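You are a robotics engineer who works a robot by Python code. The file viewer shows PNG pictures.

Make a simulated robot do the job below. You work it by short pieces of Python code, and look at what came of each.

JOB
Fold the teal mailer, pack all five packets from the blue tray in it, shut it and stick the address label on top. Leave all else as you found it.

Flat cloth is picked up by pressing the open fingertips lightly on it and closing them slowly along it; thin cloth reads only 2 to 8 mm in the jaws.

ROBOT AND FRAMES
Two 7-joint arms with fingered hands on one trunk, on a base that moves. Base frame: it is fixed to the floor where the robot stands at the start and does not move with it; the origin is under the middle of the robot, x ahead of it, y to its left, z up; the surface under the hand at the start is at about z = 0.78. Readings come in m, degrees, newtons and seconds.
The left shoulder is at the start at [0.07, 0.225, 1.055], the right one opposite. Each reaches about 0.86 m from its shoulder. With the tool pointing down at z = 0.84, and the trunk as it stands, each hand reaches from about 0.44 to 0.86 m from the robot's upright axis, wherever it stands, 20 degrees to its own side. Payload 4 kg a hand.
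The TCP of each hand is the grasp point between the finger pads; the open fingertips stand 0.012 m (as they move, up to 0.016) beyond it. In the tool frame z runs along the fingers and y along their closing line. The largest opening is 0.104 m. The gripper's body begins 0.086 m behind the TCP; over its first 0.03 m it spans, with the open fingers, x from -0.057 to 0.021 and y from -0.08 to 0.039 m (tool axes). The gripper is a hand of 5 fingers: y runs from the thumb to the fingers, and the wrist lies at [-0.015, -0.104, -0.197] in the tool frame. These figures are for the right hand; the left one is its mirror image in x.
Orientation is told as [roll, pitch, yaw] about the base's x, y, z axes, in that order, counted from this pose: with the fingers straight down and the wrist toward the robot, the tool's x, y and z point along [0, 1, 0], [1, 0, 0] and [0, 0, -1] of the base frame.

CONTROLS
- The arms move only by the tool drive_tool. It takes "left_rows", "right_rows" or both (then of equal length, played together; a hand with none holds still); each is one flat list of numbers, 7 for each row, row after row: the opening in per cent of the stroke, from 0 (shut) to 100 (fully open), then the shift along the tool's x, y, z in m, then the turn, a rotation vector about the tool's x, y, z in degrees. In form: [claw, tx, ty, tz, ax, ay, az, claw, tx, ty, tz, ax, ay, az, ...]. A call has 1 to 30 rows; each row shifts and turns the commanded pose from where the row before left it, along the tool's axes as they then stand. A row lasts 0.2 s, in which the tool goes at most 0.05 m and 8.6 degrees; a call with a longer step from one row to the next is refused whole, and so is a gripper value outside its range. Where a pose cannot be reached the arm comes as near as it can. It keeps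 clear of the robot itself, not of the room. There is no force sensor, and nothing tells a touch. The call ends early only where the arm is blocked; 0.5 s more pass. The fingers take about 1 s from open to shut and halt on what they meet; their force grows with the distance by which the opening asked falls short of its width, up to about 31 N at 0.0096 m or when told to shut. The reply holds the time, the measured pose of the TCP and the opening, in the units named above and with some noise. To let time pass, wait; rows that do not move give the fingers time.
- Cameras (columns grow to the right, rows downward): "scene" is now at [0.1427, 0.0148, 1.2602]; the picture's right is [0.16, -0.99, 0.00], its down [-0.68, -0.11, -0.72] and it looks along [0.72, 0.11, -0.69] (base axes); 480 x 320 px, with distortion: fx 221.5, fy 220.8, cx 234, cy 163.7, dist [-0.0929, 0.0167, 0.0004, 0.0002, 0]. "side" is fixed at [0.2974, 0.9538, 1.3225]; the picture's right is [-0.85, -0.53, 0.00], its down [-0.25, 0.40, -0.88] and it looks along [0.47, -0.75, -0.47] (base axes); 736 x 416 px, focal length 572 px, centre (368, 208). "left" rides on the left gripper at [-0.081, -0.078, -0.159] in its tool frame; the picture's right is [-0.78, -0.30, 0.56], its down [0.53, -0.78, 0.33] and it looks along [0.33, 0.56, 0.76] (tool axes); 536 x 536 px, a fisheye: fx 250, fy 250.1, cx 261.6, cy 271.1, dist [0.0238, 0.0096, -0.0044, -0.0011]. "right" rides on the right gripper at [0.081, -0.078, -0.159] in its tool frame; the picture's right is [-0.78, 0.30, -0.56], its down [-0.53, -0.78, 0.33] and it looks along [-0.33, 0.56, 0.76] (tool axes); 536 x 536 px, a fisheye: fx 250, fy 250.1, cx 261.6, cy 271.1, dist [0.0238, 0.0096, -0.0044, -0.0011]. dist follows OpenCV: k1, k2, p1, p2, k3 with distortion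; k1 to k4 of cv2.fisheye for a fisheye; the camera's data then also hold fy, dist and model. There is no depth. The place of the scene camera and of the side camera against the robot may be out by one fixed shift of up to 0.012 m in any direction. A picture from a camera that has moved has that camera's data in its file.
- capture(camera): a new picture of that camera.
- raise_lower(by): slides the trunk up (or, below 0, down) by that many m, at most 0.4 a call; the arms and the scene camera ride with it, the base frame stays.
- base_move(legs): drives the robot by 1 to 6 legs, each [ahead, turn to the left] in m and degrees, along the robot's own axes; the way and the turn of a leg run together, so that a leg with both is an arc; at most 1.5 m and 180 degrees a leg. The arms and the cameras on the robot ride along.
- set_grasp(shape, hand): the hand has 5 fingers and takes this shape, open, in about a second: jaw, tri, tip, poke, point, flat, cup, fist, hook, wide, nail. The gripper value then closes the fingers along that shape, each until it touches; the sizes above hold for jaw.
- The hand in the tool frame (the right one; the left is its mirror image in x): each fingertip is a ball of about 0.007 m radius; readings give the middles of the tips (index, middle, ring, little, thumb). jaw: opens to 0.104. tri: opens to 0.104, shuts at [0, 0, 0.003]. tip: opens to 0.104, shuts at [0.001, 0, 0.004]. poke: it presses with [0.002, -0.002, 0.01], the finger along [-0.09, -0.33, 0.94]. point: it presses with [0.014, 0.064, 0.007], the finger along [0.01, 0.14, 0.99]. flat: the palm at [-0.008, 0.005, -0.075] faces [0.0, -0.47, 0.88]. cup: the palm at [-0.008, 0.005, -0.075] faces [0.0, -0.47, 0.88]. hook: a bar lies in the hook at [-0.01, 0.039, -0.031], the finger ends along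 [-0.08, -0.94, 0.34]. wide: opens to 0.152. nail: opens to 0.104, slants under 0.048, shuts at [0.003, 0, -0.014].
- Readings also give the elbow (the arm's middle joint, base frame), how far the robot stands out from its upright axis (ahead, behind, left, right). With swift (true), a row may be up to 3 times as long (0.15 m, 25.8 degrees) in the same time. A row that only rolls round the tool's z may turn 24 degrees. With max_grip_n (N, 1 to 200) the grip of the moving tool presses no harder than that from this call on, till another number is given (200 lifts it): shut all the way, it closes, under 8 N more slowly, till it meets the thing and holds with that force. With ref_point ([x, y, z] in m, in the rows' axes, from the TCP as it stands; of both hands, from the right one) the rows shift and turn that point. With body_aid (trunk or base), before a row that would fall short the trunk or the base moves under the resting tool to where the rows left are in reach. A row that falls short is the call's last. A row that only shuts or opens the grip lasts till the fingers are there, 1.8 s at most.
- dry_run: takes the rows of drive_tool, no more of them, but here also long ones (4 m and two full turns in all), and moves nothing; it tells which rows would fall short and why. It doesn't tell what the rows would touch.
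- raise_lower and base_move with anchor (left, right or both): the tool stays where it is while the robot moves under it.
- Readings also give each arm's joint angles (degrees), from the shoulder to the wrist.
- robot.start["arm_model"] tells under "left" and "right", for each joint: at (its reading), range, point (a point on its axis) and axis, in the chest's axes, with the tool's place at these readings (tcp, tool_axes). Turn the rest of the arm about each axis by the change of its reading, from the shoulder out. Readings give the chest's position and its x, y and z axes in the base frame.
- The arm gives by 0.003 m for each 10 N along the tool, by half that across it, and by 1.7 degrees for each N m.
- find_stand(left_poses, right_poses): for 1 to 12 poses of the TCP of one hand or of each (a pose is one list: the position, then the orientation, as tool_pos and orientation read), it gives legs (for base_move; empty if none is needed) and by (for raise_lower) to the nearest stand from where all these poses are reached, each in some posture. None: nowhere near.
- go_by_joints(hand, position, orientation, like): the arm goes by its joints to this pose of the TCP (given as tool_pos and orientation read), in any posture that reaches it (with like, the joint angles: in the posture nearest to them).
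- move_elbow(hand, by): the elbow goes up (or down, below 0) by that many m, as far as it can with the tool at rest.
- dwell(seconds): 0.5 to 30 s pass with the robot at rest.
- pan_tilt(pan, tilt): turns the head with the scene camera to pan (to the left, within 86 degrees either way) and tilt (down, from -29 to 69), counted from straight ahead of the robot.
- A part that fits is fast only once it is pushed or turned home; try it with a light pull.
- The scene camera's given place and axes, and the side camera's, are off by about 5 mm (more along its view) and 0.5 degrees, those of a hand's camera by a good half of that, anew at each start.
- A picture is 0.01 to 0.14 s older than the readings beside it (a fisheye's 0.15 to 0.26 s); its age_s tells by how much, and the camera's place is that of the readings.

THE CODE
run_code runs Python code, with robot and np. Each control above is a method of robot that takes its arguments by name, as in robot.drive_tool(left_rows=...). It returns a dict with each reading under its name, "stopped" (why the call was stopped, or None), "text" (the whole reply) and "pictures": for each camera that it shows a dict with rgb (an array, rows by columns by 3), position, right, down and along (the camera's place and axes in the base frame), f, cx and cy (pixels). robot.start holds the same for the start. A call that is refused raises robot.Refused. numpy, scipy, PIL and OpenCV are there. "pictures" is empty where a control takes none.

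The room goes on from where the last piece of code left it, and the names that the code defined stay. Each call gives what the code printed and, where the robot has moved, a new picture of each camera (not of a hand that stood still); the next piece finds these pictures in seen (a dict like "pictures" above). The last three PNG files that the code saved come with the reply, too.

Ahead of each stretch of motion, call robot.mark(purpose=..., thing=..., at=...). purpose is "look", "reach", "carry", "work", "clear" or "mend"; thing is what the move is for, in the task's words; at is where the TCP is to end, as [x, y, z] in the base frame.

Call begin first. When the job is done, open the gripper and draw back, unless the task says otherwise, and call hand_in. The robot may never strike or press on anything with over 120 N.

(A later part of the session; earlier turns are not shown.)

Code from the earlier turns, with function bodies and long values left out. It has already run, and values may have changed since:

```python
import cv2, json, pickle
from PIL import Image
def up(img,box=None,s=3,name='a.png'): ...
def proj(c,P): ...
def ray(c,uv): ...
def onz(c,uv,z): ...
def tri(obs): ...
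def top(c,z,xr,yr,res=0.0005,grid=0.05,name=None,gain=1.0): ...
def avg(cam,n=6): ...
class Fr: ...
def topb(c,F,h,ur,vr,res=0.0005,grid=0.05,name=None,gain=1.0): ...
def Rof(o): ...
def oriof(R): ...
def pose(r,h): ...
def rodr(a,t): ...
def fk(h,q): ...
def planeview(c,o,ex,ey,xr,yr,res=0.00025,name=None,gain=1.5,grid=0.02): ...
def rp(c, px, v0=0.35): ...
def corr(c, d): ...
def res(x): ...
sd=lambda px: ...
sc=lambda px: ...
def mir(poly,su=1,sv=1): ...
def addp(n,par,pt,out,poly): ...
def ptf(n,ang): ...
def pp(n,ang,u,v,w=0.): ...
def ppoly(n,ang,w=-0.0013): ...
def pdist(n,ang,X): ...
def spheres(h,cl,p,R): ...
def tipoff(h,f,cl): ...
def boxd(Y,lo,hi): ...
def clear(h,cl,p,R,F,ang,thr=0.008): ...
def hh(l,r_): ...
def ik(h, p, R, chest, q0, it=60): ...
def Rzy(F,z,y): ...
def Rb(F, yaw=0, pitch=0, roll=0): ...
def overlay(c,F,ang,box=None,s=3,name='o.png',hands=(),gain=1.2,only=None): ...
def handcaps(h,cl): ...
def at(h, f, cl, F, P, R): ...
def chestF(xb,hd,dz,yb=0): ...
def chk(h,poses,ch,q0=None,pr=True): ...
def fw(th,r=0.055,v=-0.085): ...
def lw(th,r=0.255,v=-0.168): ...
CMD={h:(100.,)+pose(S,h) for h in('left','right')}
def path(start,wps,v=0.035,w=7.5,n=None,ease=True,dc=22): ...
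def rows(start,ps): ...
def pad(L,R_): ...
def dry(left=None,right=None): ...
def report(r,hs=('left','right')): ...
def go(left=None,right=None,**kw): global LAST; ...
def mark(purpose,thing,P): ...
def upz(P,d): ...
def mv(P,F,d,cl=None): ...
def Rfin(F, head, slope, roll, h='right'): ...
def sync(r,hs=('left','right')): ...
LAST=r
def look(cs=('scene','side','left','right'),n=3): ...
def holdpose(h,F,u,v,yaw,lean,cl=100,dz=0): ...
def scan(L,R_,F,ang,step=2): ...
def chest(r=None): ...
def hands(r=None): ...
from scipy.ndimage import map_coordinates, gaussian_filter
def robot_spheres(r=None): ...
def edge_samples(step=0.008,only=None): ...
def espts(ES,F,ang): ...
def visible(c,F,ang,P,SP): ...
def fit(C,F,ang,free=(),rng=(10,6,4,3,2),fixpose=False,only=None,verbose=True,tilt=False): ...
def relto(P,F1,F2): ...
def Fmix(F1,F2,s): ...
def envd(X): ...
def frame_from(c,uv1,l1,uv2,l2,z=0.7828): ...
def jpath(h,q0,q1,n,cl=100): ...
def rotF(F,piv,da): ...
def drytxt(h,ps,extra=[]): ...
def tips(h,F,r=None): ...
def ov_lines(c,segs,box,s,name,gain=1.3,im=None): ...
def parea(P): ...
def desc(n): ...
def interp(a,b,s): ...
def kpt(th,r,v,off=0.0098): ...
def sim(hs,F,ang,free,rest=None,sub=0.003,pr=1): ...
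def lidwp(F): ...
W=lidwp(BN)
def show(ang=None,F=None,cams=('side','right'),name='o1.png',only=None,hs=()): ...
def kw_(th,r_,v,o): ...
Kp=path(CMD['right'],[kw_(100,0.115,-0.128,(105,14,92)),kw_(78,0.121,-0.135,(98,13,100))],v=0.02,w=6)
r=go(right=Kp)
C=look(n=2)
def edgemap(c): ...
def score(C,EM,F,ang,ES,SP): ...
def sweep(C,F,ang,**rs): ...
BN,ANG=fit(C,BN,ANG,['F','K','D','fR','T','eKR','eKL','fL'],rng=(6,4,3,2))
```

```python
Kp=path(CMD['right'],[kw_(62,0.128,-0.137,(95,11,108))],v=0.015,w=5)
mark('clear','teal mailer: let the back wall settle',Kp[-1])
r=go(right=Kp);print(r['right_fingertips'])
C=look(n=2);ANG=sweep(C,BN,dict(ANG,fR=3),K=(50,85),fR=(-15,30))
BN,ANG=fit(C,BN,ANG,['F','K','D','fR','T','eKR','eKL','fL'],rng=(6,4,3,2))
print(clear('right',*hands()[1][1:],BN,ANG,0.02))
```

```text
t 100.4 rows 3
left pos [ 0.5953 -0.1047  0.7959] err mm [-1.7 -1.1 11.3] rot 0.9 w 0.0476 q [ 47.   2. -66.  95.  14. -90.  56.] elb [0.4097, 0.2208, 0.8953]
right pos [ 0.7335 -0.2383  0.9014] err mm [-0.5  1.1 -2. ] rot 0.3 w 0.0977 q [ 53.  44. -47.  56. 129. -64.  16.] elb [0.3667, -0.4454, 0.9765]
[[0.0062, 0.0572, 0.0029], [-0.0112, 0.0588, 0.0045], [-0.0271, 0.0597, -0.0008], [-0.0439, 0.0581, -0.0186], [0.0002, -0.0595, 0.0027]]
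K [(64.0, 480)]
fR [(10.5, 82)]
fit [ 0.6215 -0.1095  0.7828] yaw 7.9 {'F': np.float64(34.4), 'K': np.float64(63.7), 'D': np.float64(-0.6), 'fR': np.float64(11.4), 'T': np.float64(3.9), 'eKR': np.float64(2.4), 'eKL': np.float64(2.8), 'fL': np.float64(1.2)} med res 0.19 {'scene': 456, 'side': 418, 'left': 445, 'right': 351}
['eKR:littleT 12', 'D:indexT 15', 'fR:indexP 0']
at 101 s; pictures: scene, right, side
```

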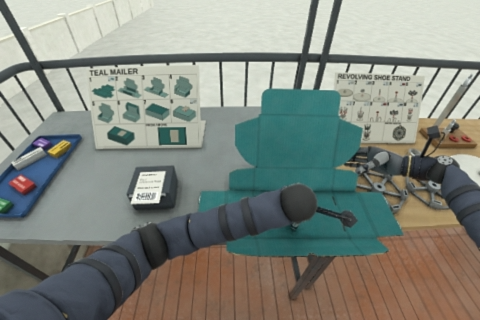

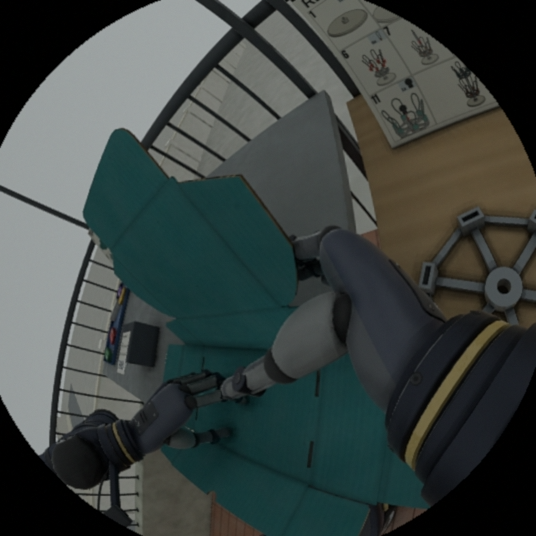

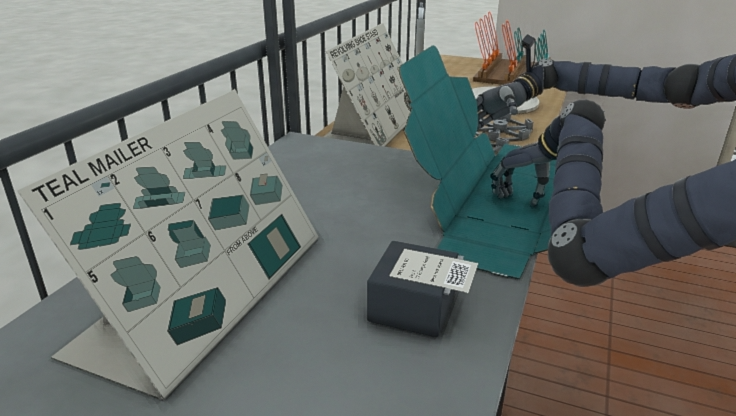

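```python
HL=holdpose('left',BN,0.0,0.252,-38,0,cl=72)
c0=CMD['left']
Lp=path(c0,[upz(c0,0.016)+(0.012,),mv(c0,BN,[0.0,0.03,0.05]),upz(HL,0.04),upz(HL,0.006)+(0.02,),upz(HL,-0.0105)+(0.006,)],v=0.045)
scan(Lp,None,BN,ANG,3);chk('left',Lp[2::4],chest(),LAST['left_joint angles']);print(drytxt('left',Lp))
KW=[(85,0.116,-0.124,(104,16,98)),(105,0.106,-0.110,(119,27,88)),(122,0.094,-0.102,(136,42,82)),(140,0.080,-0.099,(155,60,85)),(153,0.070,-0.099,(166,72,88)),(163,0.066,-0.099,(172,80,90))]
Wk=[kw_(*k) for k in KW]
for k,P in zip(KW,Wk): print(k[0],clear('right',*P,BN,dict(ANG,K=k[0],D=0),0.006),clear('left',*HL,BN,dict(ANG,K=k[0],D=0),0.015))
chk('right',Wk,chest(),LAST['right_joint angles']);print(drytxt('right',path(CMD['right'],Wk)))
```

```text
0 ['base:thumbT -1', 'table:thumbT 1']  palm-thumbT 125
3 []  palm-thumbT 186
6 []  palm-thumbT 318
9 []  palm-thumbT 349
12 ['sL:indexT 5', 'tL:indexT -2', 'iL:thumbT -8', 'table:middleT -6']  palm-thumbT 352
13 ['sL:indexT 5', 'tL:indexT -1', 'iL:indexT -7', 'table:middleT -8']  palm-thumbT 353
   [ 49.   7. -62. 104.  17. -96.  55.] err 0 mm 0 deg elbow [0.42 0.25 0.91]
   [ 30.  28. -34. 120.  33. -88.  21.] err 0 mm 0 deg elbow [0.32 0.37 0.87]
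   [ 25.  34. -31. 118.  36. -79.  14.] err 0 mm 0 deg elbow [0.29 0.4  0.87]
every row is in reach
85 ['eKR:littleT 5', 'D:indexT 3', 'fR:indexT 1'] ['sL:indexT 8', 'tL:indexT 3', 'iL:middleT -0', 'table:middleT 3']
105 ['K:ringT 3', 'eKR:ringT 3', 'D:middleT -0', 'fR:middleT -0'] ['sL:indexT 8', 'tL:indexT 3', 'iL:middleT -0', 'table:middleT 3']
122 ['K:middleT 1', 'D:indexT 0', 'fR:middleT 4'] ['eKL:indexP 12', 'sL:indexT 8', 'tL:indexT 3', 'iL:middleT -0', 'table:middleT 3']
140 ['K:indexT 0', 'D:indexT -0'] ['eKL:indexM 6', 'sL:indexT 8', 'tL:indexT 3', 'iL:middleT -0', 'table:middleT 3']
153 ['K:indexT -0', 'D:indexT 3'] ['eKL:indexM 6', 'sL:indexT 8', 'tL:indexT 3', 'iL:middleT -0', 'table:middleT 3']
163 ['K:indexT 0', 'D:indexT 6'] ['eKL:indexT 8', 'sL:indexT 8', 'tL:indexT 3', 'iL:middleT -0', 'table:middleT 3']
   [ 49.  47. -43.  60. 132. -71.   1.] err 0 mm 0 deg elbow [ 0.35 -0.45  0.97]
   [ 55.  42. -45.  50. 128. -88. -21.] err 0 mm 0 deg elbow [ 0.38 -0.43  0.98]
   [  65.   34.  -52.   34.  119. -102.  -46.] err 0 mm 0 deg elbow [ 0.42 -0.39  1.  ]
   [  68.   32.  -57.   39.  109. -102.  -62.] err 0 mm 0 deg elbow [ 0.43 -0.39  1.02]
   [ 66.  35. -58.  48. 105. -96. -70.] err 0 mm 0 deg elbow [ 0.42 -0.4   1.01]
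   [ 64.  38. -58.  56. 103. -91. -74.] err 0 mm 0 deg elbow [ 0.41 -0.42  1.01]
every row is in reach
at 101 s; pictures: scene, side
```

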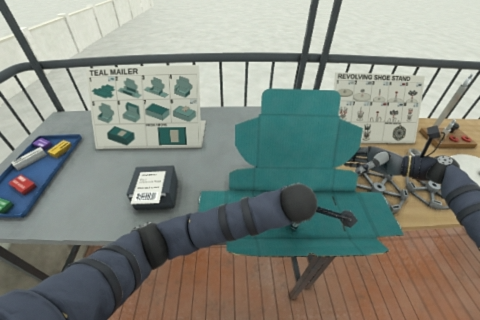

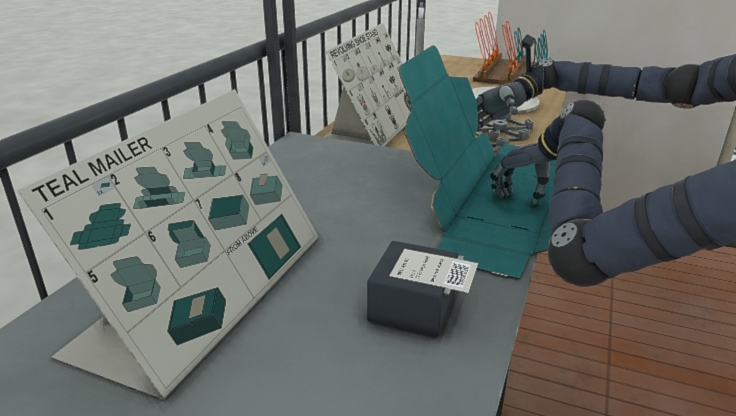

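```python
HL=holdpose('left',BN,-0.010,0.256,-38,0,cl=72)
Lp=path(c0,[upz(c0,0.018)+(0.012,),mv(c0,BN,[0.0,0.04,0.05]),upz(HL,0.04),upz(HL,0.006)+(0.02,),upz(HL,-0.0095)+(0.006,)],v=0.045)
mark('reach','teal mailer: hold it by the left inner wall',HL)
r=go(left=Lp);print(r['left_fingertips'])
C=look(n=1);BN,ANG=fit(C,BN,ANG,['F','K','D','fR'],rng=(8,6,4,3,2));print(tips('left',BN))
```

```text
t 104.8 rows 14
left pos [0.5772 0.1408 0.7947] err mm [ 1.  -1.9 11.3] rot 0.4 w 0.0739 q [ 36.  46. -49. 120.  41. -69.  28.] elb [0.3097, 0.4548, 0.93]
right pos [ 0.7326 -0.2392  0.9023] err mm [-1.4  0.2 -1.1] rot 0.3 w 0.0954 q [ 53.  44. -47.  56. 129. -64.  15.] elb [0.3646, -0.4458, 0.9784]
[[-0.006, 0.0444, 0.0047], [0.0105, 0.0447, 0.0027], [0.0272, 0.0455, 0.0011], [0.0422, 0.0448, -0.0133], [0.0012, -0.0468, 0.0023]]
fit [ 0.6201 -0.1104  0.7828] yaw 7.7 {'F': np.float64(34.2), 'K': np.float64(61.4), 'D': np.float64(-0.8), 'fR': np.float64(12.9)} med res 0.20 {'scene': 593, 'side': 368, 'left': 437, 'right': 453}
[[ 0.0227  0.2227  0.0078]
 [ 0.033   0.2356  0.0099]
 [ 0.0438  0.2484  0.0115]
 [ 0.0522  0.2607  0.026 ]
 [-0.0451  0.2842  0.009 ]]
at 107 s; pictures: scene, left, side
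```

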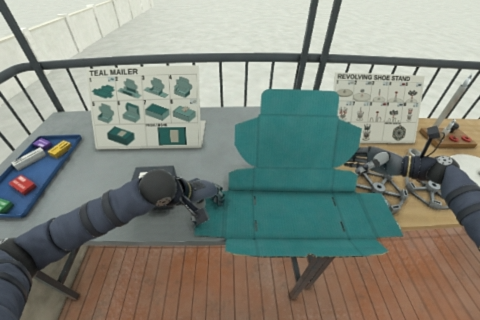

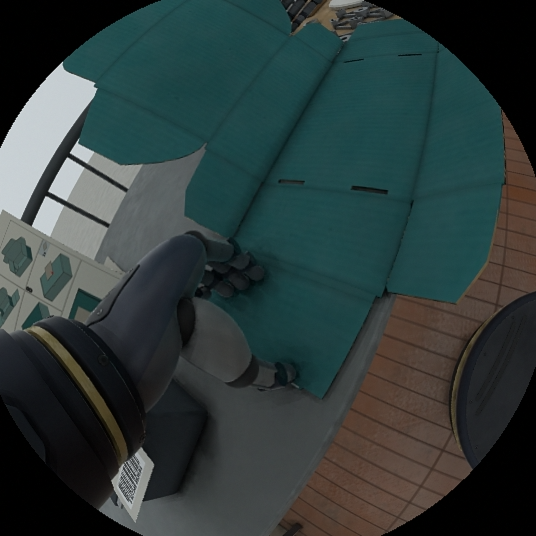

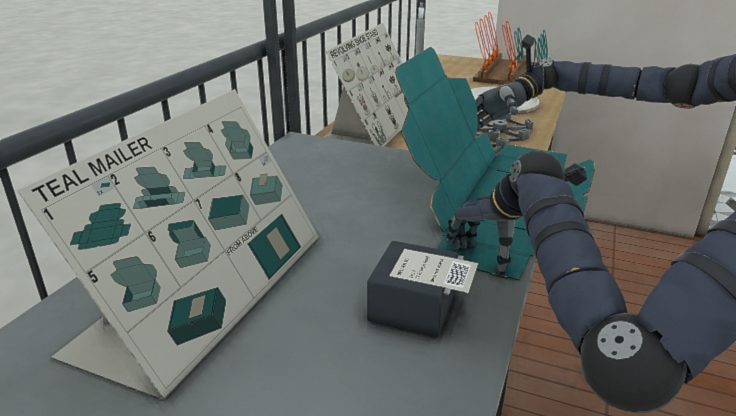

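```python
Wk=[kw_(*k) for k in KW]
Kp=path(CMD['right'],Wk[:3],v=0.018,w=7)
mark('work','teal mailer: crease the back wall',Wk[-1])
r=go(right=Kp);print(r['right_fingertips'])
C=look(n=1);ANG=sweep(C,BN,dict(ANG,D=0),K=(100,135));BN,ANG=fit(C,BN,ANG,['F','K','D','fR'],rng=(10,6,4,3,2));print(tips('right',BN))
```

```text
t 111.0 rows 10
left pos [0.5768 0.1408 0.7949] err mm [ 0.6 -1.9 11.5] rot 0.4 w 0.0751 q [ 36.  46. -49. 120.  41. -69.  28.] elb [0.3097, 0.4548, 0.93]
right pos [ 0.6499 -0.2613  0.858 ] err mm [ 0.2 -2.   0.8] rot 0.2 w 0.0955 q [  63.   34.  -48.   36.  117. -102.  -45.] elb [0.4175, -0.3956, 1.0011]
[[0.0054, 0.0517, 0.0044], [-0.0112, 0.0588, 0.0045], [-0.0271, 0.0597, -0.0008], [-0.0439, 0.0581, -0.0186], [0.0002, -0.0595, 0.0027]]
K [(122.0, 349), (128.0, 216), (133.0, 114)]
fit [ 0.6192 -0.1107  0.7828] yaw 7.5 {'F': np.float64(34.8), 'K': np.float64(123.3), 'D': np.float64(-1.9), 'fR': np.float64(13.0)} med res 0.19 {'scene': 532, 'side': 222, 'left': 382, 'right': 299}
[[ 0.0375 -0.1089  0.0817]
 [ 0.0514 -0.1093  0.0702]
 [ 0.0639 -0.117   0.0621]
 [ 0.0821 -0.1334  0.0615]
 [-0.0275 -0.1981  0.0672]]
at 113 s; pictures: scene, right, side
```

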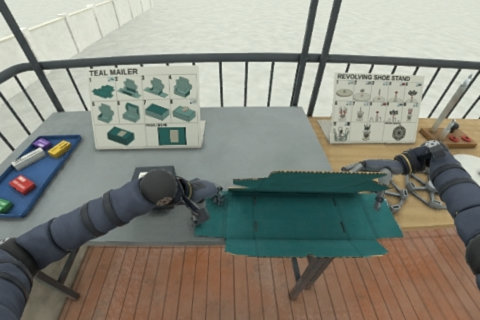

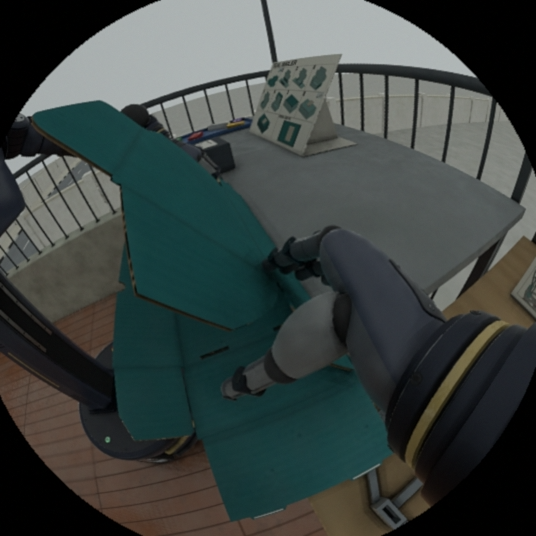

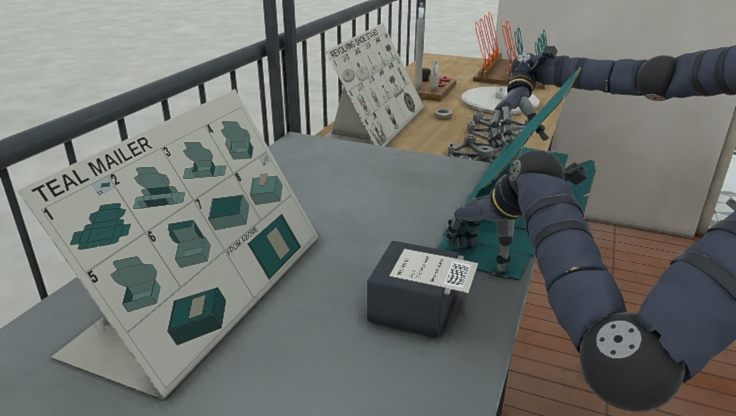

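```python
Wk=[kw_(*k) for k in KW];Wk[-1]=kw_(161,0.066,-0.099,(171,79,90))
Kp=path(CMD['right'],Wk[3:],v=0.016,w=7)
back=path(Wk[-1],[Wk[4],Wk[3],Wk[2],kw_(100,0.108,-0.116,(116,25,88)),kw_(80,0.116,-0.135,(102,18,92))],v=0.022,w=8)
r=go(right=Kp+[Wk[-1]]+back);print(r['right_fingertips'])
C=look(n=2);ANG=sweep(C,BN,dict(ANG,D=0),K=(70,120));BN,ANG=fit(C,BN,ANG,['F','K','D','fR','T','eKR','eKL','fL'],rng=(8,6,4,3,2))
print(clear('right',*hands()[1][1:],BN,ANG,0.02))
```

```text
t 120.6 rows 20
left pos [0.5768 0.1408 0.7948] err mm [ 0.6 -1.9 11.4] rot 0.5 w 0.075 q [ 36.  46. -49. 120.  41. -70.  28.] elb [0.312, 0.4523, 0.9294]
right pos [ 0.693  -0.253   0.8918] err mm [-0.3  0.6  0.4] rot 0.3 w 0.0985 q [ 48.  46. -41.  57. 133. -71.  -7.] elb [0.3515, -0.4535, 0.9649]
[[0.006, 0.0599, 0.0029], [-0.0112, 0.0588, 0.0045], [-0.0271, 0.0597, -0.0008], [-0.0439, 0.0581, -0.0186], [0.0002, -0.0595, 0.0027]]
K [(76.0, 425), (119.0, 13), (111.0, 6)]
fit [ 0.6142 -0.1111  0.7828] yaw 6.5 {'F': np.float64(33.8), 'K': np.float64(75.4), 'D': np.float64(-0.4), 'fR': np.float64(10.6), 'T': np.float64(1.4), 'eKR': np.float64(0.5), 'eKL': np.float64(1.1), 'fL': np.float64(-0.0)} med res 0.18 {'scene': 592, 'side': 360, 'left': 394, 'right': 470}
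['K:ringT 19', 'eKR:littleT 12', 'D:indexT 9', 'fR:indexT -3']
at 121 s; pictures: scene, right, side
```

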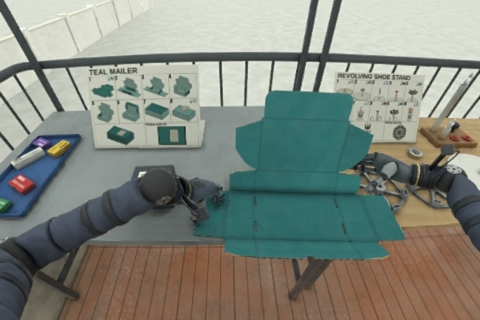

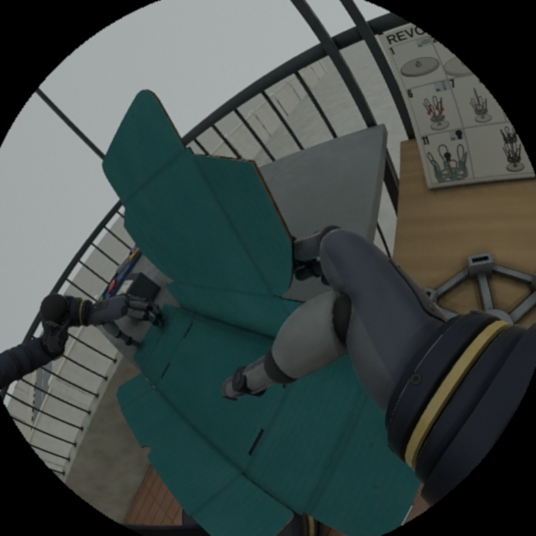

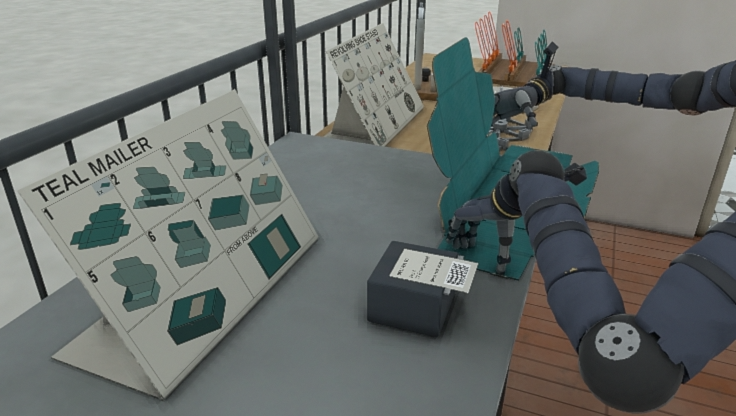

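```python
Kp=path(CMD['right'],[kw_(62,0.128,-0.137,(95,11,108)),kw_(45,0.135,-0.137,(91,9,120))],v=0.014,w=5)
mark('clear','teal mailer: let the back wall settle',Kp[-1])
r=go(right=Kp);print(r['right_fingertips'])
C=look(n=2);ANG=sweep(C,BN,dict(ANG),K=(35,80));BN,ANG=fit(C,BN,ANG,['F','K','D','fR','T','eKR','eKL','fL'],rng=(6,4,3,2))
print(clear('right',*hands()[1][1:],BN,ANG,0.03))
```

```text
t 122.4 rows 7
left pos [0.5767 0.1408 0.7948] err mm [ 0.5 -1.9 11.4] rot 0.5 w 0.0748 q [ 36.  46. -49. 120.  41. -69.  28.] elb [0.3074, 0.4534, 0.9287]
right pos [ 0.7596 -0.2323  0.896 ] err mm [-0.2  0.2  0.6] rot 0.2 w 0.0985 q [ 57.  43. -52.  55. 125. -60.  32.] elb [0.3796, -0.4372, 0.9906]
[[0.006, 0.0599, 0.0029], [-0.0112, 0.0588, 0.0045], [-0.0271, 0.0597, -0.0008], [-0.0439, 0.0581, -0.0186], [0.0002, -0.0595, 0.0027]]
K [(66.0, 469)]
fit [ 0.6139 -0.1115  0.7828] yaw 6.4 {'F': np.float64(33.8), 'K': np.float64(66.8), 'D': np.float64(-1.0), 'fR': np.float64(10.1), 'T': np.float64(-0.3), 'eKR': np.float64(-0.6), 'eKL': np.float64(1.0), 'fL': np.float64(-0.4)} med res 0.20 {'scene': 588, 'side': 363, 'left': 420, 'right': 410}
['eKR:palm 18', 'fR:thumbP 12']
at 122 s; pictures: scene, right, side
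```

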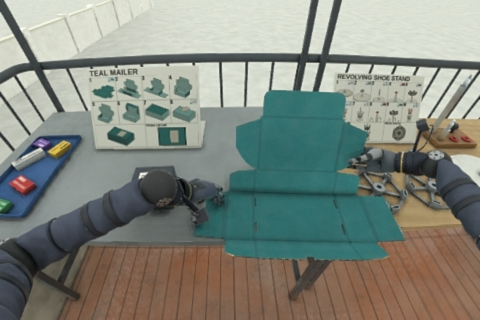

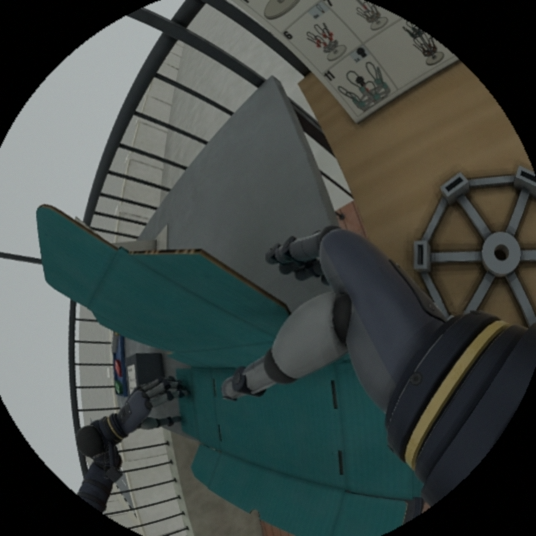

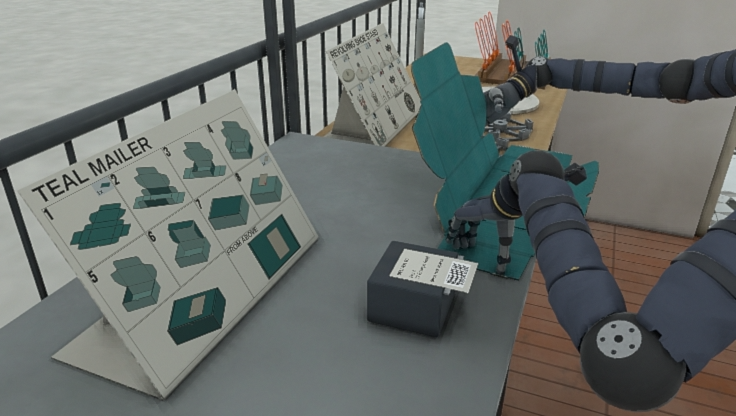

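```python
Wk=[kw_(*k) for k in KW];Wk[-1]=kw_(168,0.066,-0.099,(173,82,90))
Kp=path(CMD['right'],[kw_(64,0.127,-0.134,(96,11,108))]+Wk,v=0.024,w=8.3)
mark('work','teal mailer: crease the back wall flat',Wk[-1])
r=go(right=Kp);print(r['right_fingertips'])
C=look(n=1);ANG=sweep(C,BN,dict(ANG,D=0),K=(145,178));BN,ANG=fit(C,BN,ANG,['K','D','fR'],rng=(10,6,4,3,2));print(tips('right',BN));show(cams=('side','left'))
```

```text
t 126.1 rows 16
left pos [0.5753 0.1416 0.7948] err mm [-0.9 -1.1 11.4] rot 0.5 w 0.0748 q [ 36.  46. -49. 120.  41. -69.  28.] elb [0.3124, 0.4572, 0.9307]
right pos [ 0.6545 -0.2635  0.8237] err mm [ 3.2  3.1 18. ] rot 3.6 w 0.0981 q [ 60.  42. -53.  63. 104. -89. -72.] elb [0.3891, -0.4325, 1.0009]
[[0.0046, 0.0629, 0.001], [-0.0123, 0.059, 0.0041], [-0.0271, 0.0597, -0.0008], [-0.0439, 0.0581, -0.0186], [0.0002, -0.0595, 0.0027]]
K [(146.0, 197), (166.0, -3), (176.0, -36)]
fit [ 0.6137 -0.1118  0.7828] yaw 6.3 {'K': np.float64(141.7), 'D': np.float64(5.5), 'fR': np.float64(12.9)} med res 0.20 {'scene': 431, 'side': 168, 'left': 244, 'right': 190}
[[ 0.0273 -0.0923  0.0443]
 [ 0.0431 -0.0979  0.0389]
 [ 0.0583 -0.0994  0.042 ]
 [ 0.0767 -0.1043  0.0575]
 [ 0.016  -0.2139  0.0346]]
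at 129 s; pictures: scene, right, side, o1.png
```

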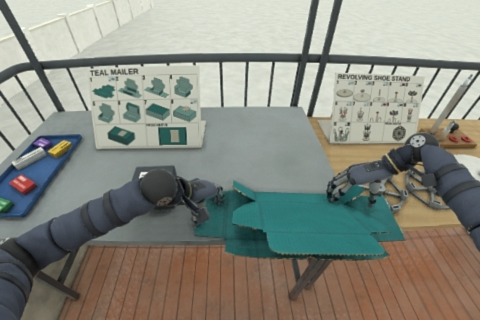

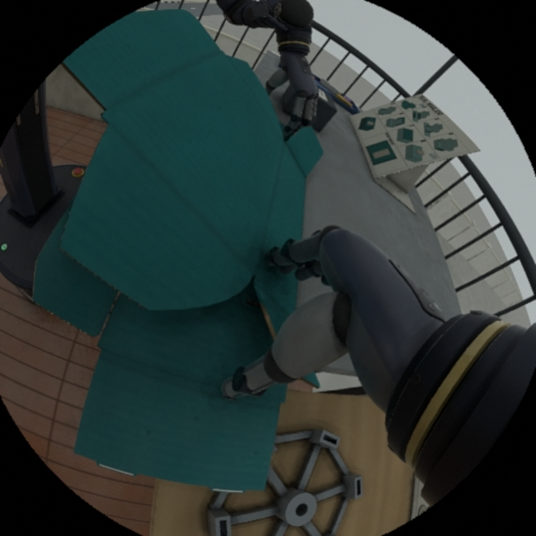

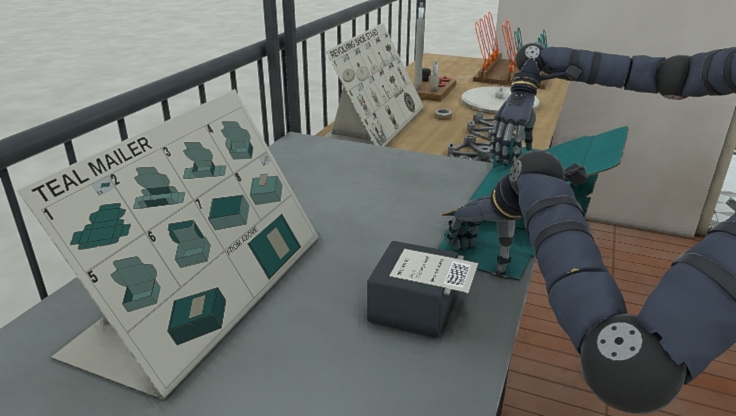

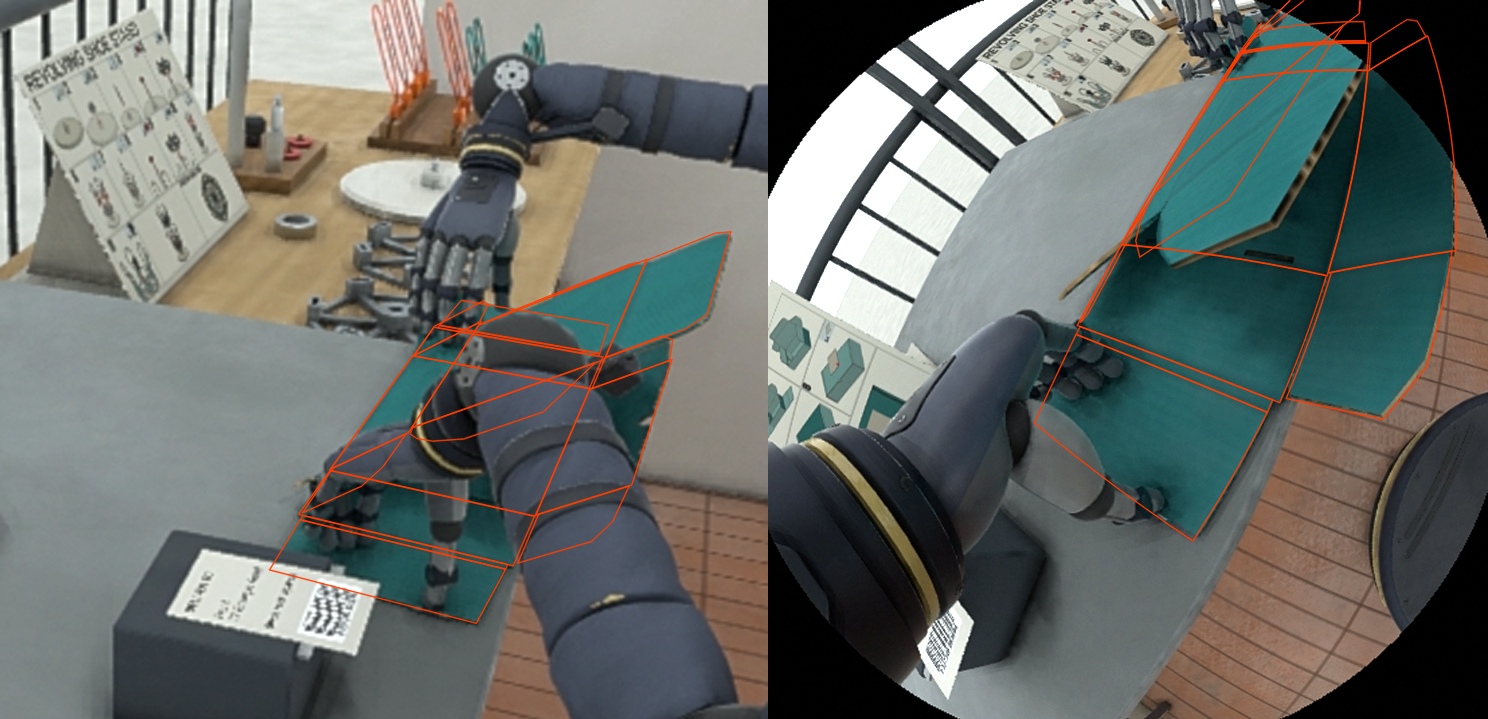

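```python
Wk=[kw_(*k) for k in KW]
back=path(CMD['right'],[Wk[3],Wk[2],kw_(100,0.108,-0.116,(116,25,88)),kw_(80,0.116,-0.135,(102,18,92)),kw_(58,0.125,-0.15,(96,14,100))],v=0.022,w=8)
mark('clear','teal mailer: let the back wall settle',back[-1])
r=go(right=back);print(r['right_fingertips'])
C=look(n=2);ANG=sweep(C,BN,dict(ANG,D=0),K=(55,110),eKL=(-40,20),eKR=(-40,20));BN,ANG=fit(C,BN,ANG,['F','K','D','fR','T','eKR','eKL','fL'],rng=(6,4,3,2))
print(clear('right',*hands()[1][1:],BN,ANG,0.03))
```

```text
t 133.1 rows 15
left pos [0.5773 0.1412 0.794 ] err mm [ 1.1 -1.5 10.6] rot 0.3 w 0.075 q [ 36.  46. -49. 120.  41. -69.  28.] elb [0.312, 0.4529, 0.9286]
right pos [ 0.7276 -0.2566  0.8882] err mm [-1.1  1.6  0.3] rot 0.3 w 0.0959 q [ 50.  44. -43.  55. 131. -64.   4.] elb [0.3559, -0.4458, 0.9698]
[[0.0059, 0.0592, 0.0029], [-0.0116, 0.059, 0.0038], [-0.0271, 0.0597, -0.0008], [-0.0439, 0.0581, -0.0186], [0.0002, -0.0595, 0.0027]]
K [(87.0, 327), (77.0, 18), (104.0, -8)]
eKL [(-5.5, 61), (5.0, 44)]
eKR [(-5.5, 36), (14.0, 17), (-20.5, 9)]
fit [ 0.6062 -0.1142  0.7828] yaw 4.9 {'F': np.float64(33.3), 'K': np.float64(84.7), 'D': np.float64(-0.5), 'fR': np.float64(10.7), 'T': np.float64(0.7), 'eKR': np.float64(-12.3), 'eKL': np.float64(-9.1), 'fL': np.float64(0.9)} med res 0.20 {'scene': 591, 'side': 343, 'left': 374, 'right': 427}
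['fR:thumbP 4']
at 138 s; pictures: scene, right, side
```

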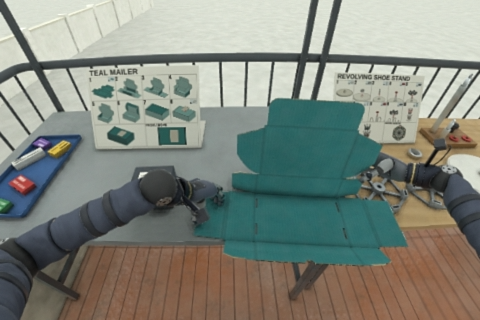

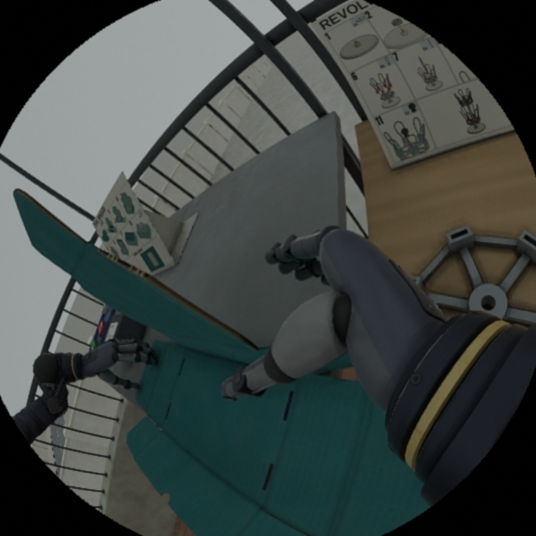

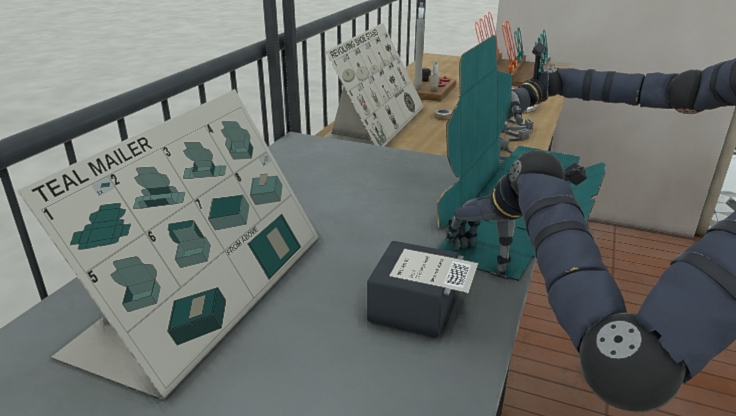

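```python
c0=CMD['right'];qn=np.array(LAST['right_joint angles'])
def fwp(yaw,pit,v):
    R=Rb(BN,yaw,pit);R2=Rb(BN,yaw,pit-10)
    P0=at('right','thumb',50,BN,fw(20,0.072,v),R)
    L=[at('right','thumb',50,BN,fw(t,r_,v),R if t<80 else R2) for t,r_ in((36,0.069),(55,0.064),(75,0.06),(95,0.058),(115,0.057),(128,0.057),(138,0.057))]
    A=path(c0,[mv(c0,BN,[0.0,-0.07,0.01]),(80,BN.w([-0.06,-0.23,0.15]),Rb(BN,yaw-10,8,15)),mv(P0,BN,[-0.03,-0.03,0.07]),mv(P0,BN,[-0.018,0,0.005])+(0.025,),P0+(0.02,)],v=0.045,w=8.3)
    return A,L
for yaw,pit,v in[(30,33,-0.01),(15,33,-0.03),(45,38,-0.01)]:
    A,L=fwp(yaw,pit,v);print(yaw,pit,len(A),clear('right',*A[-1],BN,ANG),clear('right',*L[0],BN,dict(ANG,F=36)),clear('right',*L[-1],BN,dict(ANG,F=138),0.02))
    q,e=chk('right',A,chest(),qn,False);q2,e2=chk('right',L,chest(),q,False);print(q.round(),e,q2.round(),e2);print(drytxt('right',A+L))
    print([x for x in(clear('right',*P,BN,ANG,0.006) for P in A) if x])
```

```text
30 33 25 [] ['F:thumbM -4'] ['F:thumbT -0']
[  61.   70. -112.  141.  -38.  -44.   98.] [20.7747 10.8448] [  85.   58. -113.  127.    5.  -36.   83.] [0.517  0.1868]
right hand would fall short: row 16, 17, 18, 19, 20, 21, 22, 23, 24 (row 16: joint 4 at its end (1 is at the shoulder); short by 0.01 m and 1.0 degrees; another posture of the arm reaches the last pose; with body_aid the robot looks for a place from which the 
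[]
15 33 24 [] ['F:thumbM -3'] ['F:thumbT 0']
[  54.   67. -109.  142.  -41.  -62.  101.] [30.4417 15.479 ] [  77.   58. -105.  131.    4.  -54.   87.] [10.4388  3.2605]
right hand would fall short: row 16, 17, 18, 19, 20, 21, 22, 23, 24, 25, 26, 27 (row 16: joint 4 at its end (1 is at the shoulder); short by 0.071 m and 10.0 degrees; another posture of the arm reaches the last pose; with body_aid the robot looks for a place f
[]
45 38 27 [] ['F:thumbM -5'] ['F:thumbT -0']
[ 50.  75. -98. 134. 116.  20. -62.] [6.7657 3.9461] [  93.   59. -124.  122.  160.   15.  -79.] [0.0004 0.0005]
right hand would fall short: row 19 (row 19: joint 4 at its end (1 is at the shoulder); short by 0.019 m and 2.0 degrees; another posture of the arm reaches the last pose; with body_aid the robot looks for a place from which the rows are in reach)
[]
at 144 s; pictures: scene, side
```

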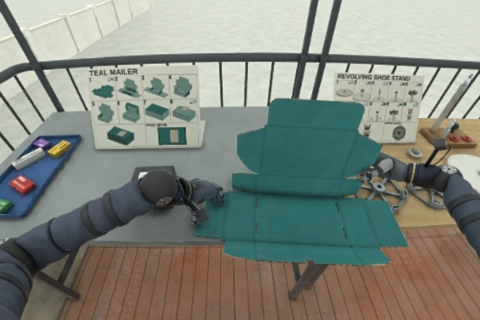

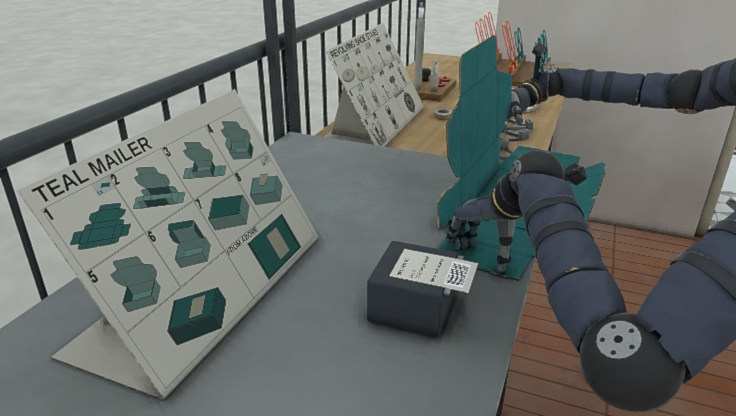

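```python
Rp=path(c0,[mv(c0,BN,[0.0,-0.065,0.01]),(80,BN.w([0.0,-0.25,0.15]),Rb(BN,22,8,18))],v=0.045,w=8.3)
print([x for x in(clear('right',*P,BN,ANG,0.006) for P in Rp) if x])
mark('clear','teal mailer: leave the lid',Rp[-1])
r=go(right=Rp)
robot.mark(purpose='reach',thing='teal mailer: front wall',at=[0.48,-0.12,0.83])
r=robot.base_move(legs=[[-0.065,0]],anchor='left');LAST=r;print(r['stopped'],r['robot x, y, heading'],r['chest position']);report(r)
CMD['right']=(CMD['right'][0],)+pose(r,'right')
C=look(n=2);ANG=sweep(C,BN,ANG,K=(70,110));BN,ANG=fit(C,BN,ANG,['F','K','D','fR','T','eKR','eKL','fL'],rng=(8,6,4,3,2))
```

```text
[]
t 148.8 rows 16
left pos [0.5773 0.1413 0.794 ] err mm [ 1.1 -1.4 10.6] rot 0.3 w 0.075 q [ 36.  46. -49. 120.  41. -70.  28.] elb [0.3131, 0.4532, 0.9281]
right pos [ 0.625  -0.3628  0.9345] err mm [-2.4  0.5  1.7] rot 0.4 w 0.0831 q [ 49.  76. -43.  94. 109. -58. -15.] elb [0.2427, -0.5419, 1.0628]
None [0.0281, -0.0007, 0.2] [0.0246, -0.0002, 1.1145]
left pos [0.5775 0.1415 0.7941] err mm [ 1.3 -1.2 10.7] rot 0.4 w 0.0746 q [ 42.  40. -49. 106.  45. -67.  20.] elb [0.2836, 0.4253, 0.9289]
right pos [ 0.5615 -0.3628  0.934 ] err mm [-65.9   0.5   1.2] rot 0.1 w 0.0834 q [ 49.  76. -43.  94. 109. -58. -15.] elb [0.18, -0.5425, 1.0638]
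K [(84.0, 522), (106.0, -34)]
fit [ 0.6058 -0.1144  0.7828] yaw 4.7 {'F': np.float64(34.0), 'K': np.float64(85.0), 'D': np.float64(-2.2), 'fR': np.float64(10.8), 'T': np.float64(3.4), 'eKR': np.float64(-12.7), 'eKL': np.float64(-11.9), 'fL': np.float64(-0.4)} med res 0.19 {'scene': 598, 'side': 347, 'left': 367, 'right': 561}
at 151 s; pictures: scene, right, side
```

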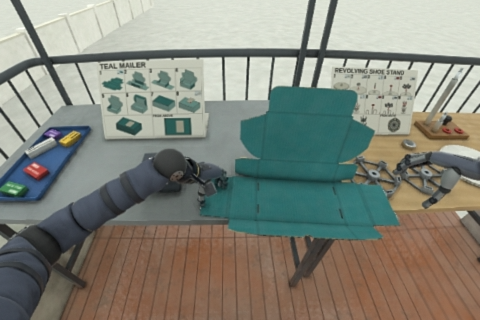

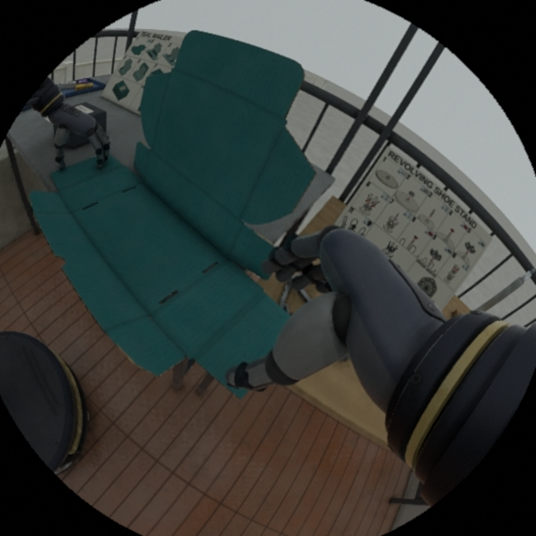

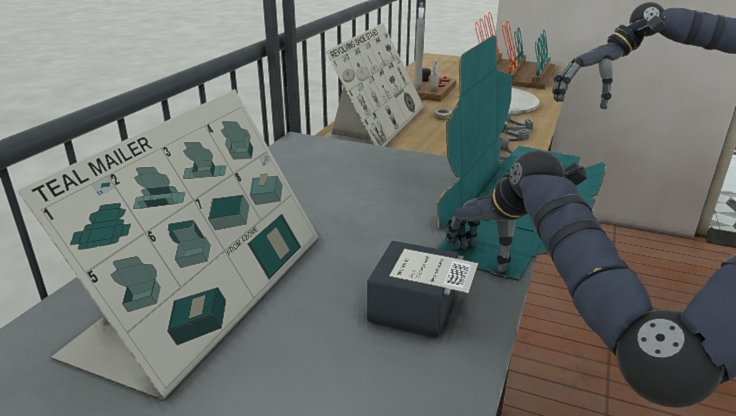

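```python
c0=CMD['right'];qn=np.array(LAST['right_joint angles'])
def fwp(yaw,pit,v):
    R=Rb(BN,yaw,pit);R2=Rb(BN,yaw,pit-12)
    P0=at('right','thumb',50,BN,fw(22,0.072,v),R)
    L=[at('right','thumb',50,BN,fw(t,r_,v),R if t<80 else R2) for t,r_ in((36,0.069),(55,0.064),(75,0.06),(95,0.058),(115,0.057),(128,0.057),(138,0.057))]
    A=path(c0,[mv(P0,BN,[-0.03,-0.04,0.06]),mv(P0,BN,[-0.017,0,0.004])+(0.025,),P0+(0.02,)],v=0.045,w=8.3)
    return A,L
A,L=fwp(28,32,0.01);Lp_=path(A[-1],L,v=0.013,w=5)
q,e=chk('right',A,chest(),qn,False);q2,e2=chk('right',L,chest(),q,False);print(q.round(),e,q2.round(),e2);txt=drytxt('right',A+L);print(txt)
print([x for x in(clear('right',*P,BN,ANG,0.006) for P in A) if x],hh(CMD['left'],L[-1]),hh(CMD['left'],L[0]))
if txt.startswith('every'):
    mark('work','teal mailer: front wall',L[-1])
    r=go(right=A+Lp_);print(r['right_fingertips'])
    C=look(n=1);print(tips('right',BN))
    ANG=sweep(C,BN,ANG,F=(100,150));BN,ANG=fit(C,BN,ANG,['F','K','D','eFR','eFL'],rng=(12,8,6,4,3,2))
```

```text
[  61.   61. -101.  133.  -22.  -44.   91.] [5.0472 2.0346] [  85.   49. -107.  114.   20.  -35.   73.] [0.0002 0.0002]
every row is in reach
[] cam-cam 164 cam-indexP 177
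t 157.3 rows 23
left pos [0.5782 0.1426 0.7929] err mm [ 2.  -0.1  9.5] rot 0.3 w 0.0761 q [ 42.  40. -49. 106.  45. -68.  20.] elb [0.2836, 0.4253, 0.9289]
right pos [ 0.5854 -0.0928  0.8384] err mm [ 1.1 -1.2 -1.4] rot 0.2 w 0.0515 q [ 50.  47. -65. 114.  31. -46.  40.] elb [0.2868, -0.4532, 0.9688]
[[0.0065, 0.0326, 0.0034], [-0.0116, 0.0328, 0.0041], [-0.0279, 0.034, 0.0001], [-0.0422, 0.0354, -0.0134], [-0.0004, -0.0339, 0.0033]]
[[ 0.0065  0.0438  0.0636]
 [ 0.0153  0.028   0.063 ]
 [ 0.0227  0.0135  0.0672]
 [ 0.0264 -0.0007  0.0804]
 [-0.0455  0.0085  0.0409]]
Traceback (most recent call last):
  File "code51", line 16, in <module>
    ANG=sweep(C,BN,ANG,F=(100,150));BN,ANG=fit(C,BN,ANG,['F','K','D','eFR','eFL'],rng=(12,8,6,4,3,2))
TypeError: sweep() got multiple values for argument 'F'
at 157 s; pictures: scene, right, side
```

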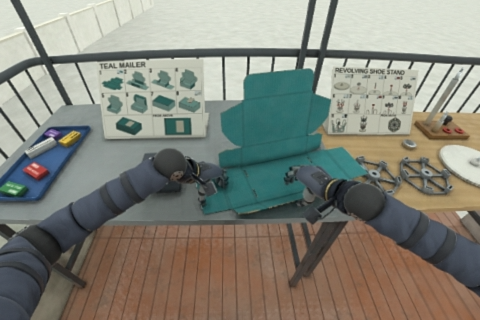

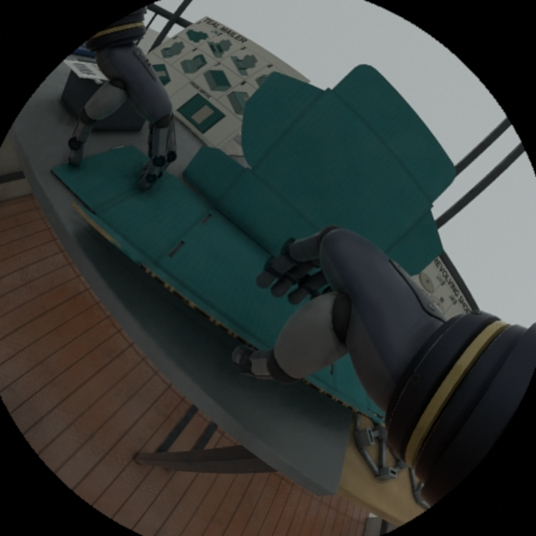

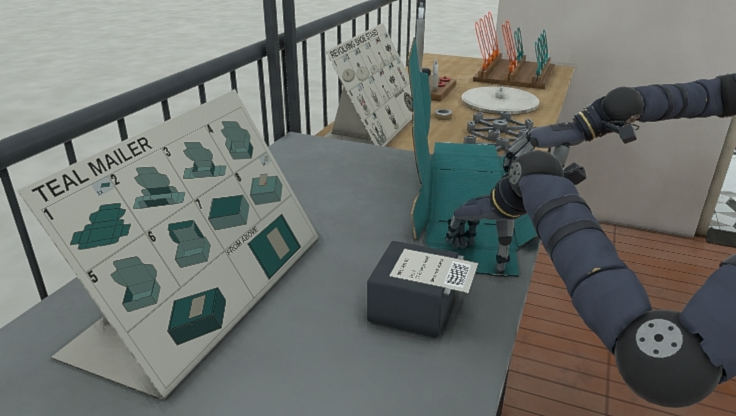

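```python
_sweep=sweep
def sweep(C,Fm,ang,rs):
    ang=dict(ang);EM={k:edgemap(c) for k,c in C.items()};SP=robot_spheres()
    for n,(lo,hi) in rs.items():
        ES=edge_samples(0.006,only=desc(n));g=np.arange(lo,hi+0.1,1.0 if n in'KD' else 1.5);sc=np.array([score(C,EM,Fm,dict(ang,**{n:v}),ES,SP) for v in g])
        ang[n]=float(g[sc.argmax()]);pk=[i for i in range(len(g)) if sc[i]==sc[max(0,i-3):i+4].max()];pk=sorted(pk,key=lambda i:-sc[i])[:3]
        print(n,[(float(g[i]),int(sc[i])) for i in pk],end='; ')
    print();return ang
C=look(n=2)
a=onz(C['right'],(177,248),0.7828)[0];b=onz(C['right'],(206,219),0.7828)[0];print(a,b,np.linalg.norm(a-b))
Ft=frame_from(C['right'],(177,248),(-0.0433,0.122),(206,219),(0.0433,0.122));print(Ft.o,Ft.yaw)
BN,ANG=fit(C,Ft,dict(ANG,F=40),[],rng=(12,8,6,4,3),only=['base','sL','iL','sR','iR'])
ANG=sweep(C,BN,ANG,dict(F=(25,80),K=(70,100)))
BN,ANG=fit(C,BN,ANG,['F','K','D','eFR','eFL'],rng=(6,4,3,2));show(cams=('left','right'));print(tips('left',BN),tips('right',BN))
```

```text
[0.6143 0.0195 0.7828] [0.6917 0.0554 0.7828] 0.08535082462798509
[ 0.7044 -0.0732  0.7828] 24.936110329154346
fit [ 0.7016 -0.0743  0.7828] yaw 25.2 {} med res 0.28 {'scene': 192, 'side': 192, 'left': 211, 'right': 146}
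F [(46.0, 163), (73.0, 30)]; K [(82.0, 546)]; 
fit [ 0.7014 -0.074   0.7828] yaw 25.0 {'F': np.float64(45.1), 'K': np.float64(80.5), 'D': np.float64(-0.1), 'eFR': np.float64(-1.2), 'eFL': np.float64(1.0)} med res 0.18 {'scene': 479, 'side': 434, 'left': 501, 'right': 391}
[[ 0.0006  0.2091  0.0066]
 [ 0.0143  0.2196  0.0065]
 [ 0.0284  0.2266  0.0097]
 [ 0.0401  0.236   0.0241]
 [-0.0457  0.2848  0.006 ]] [[-0.0824  0.0426  0.0636]
 [-0.0796  0.0247  0.063 ]
 [-0.0777  0.0086  0.0672]
 [-0.0791 -0.006   0.0804]
 [-0.1434  0.0276  0.0409]]
at 157 s; pictures: o1.png
```

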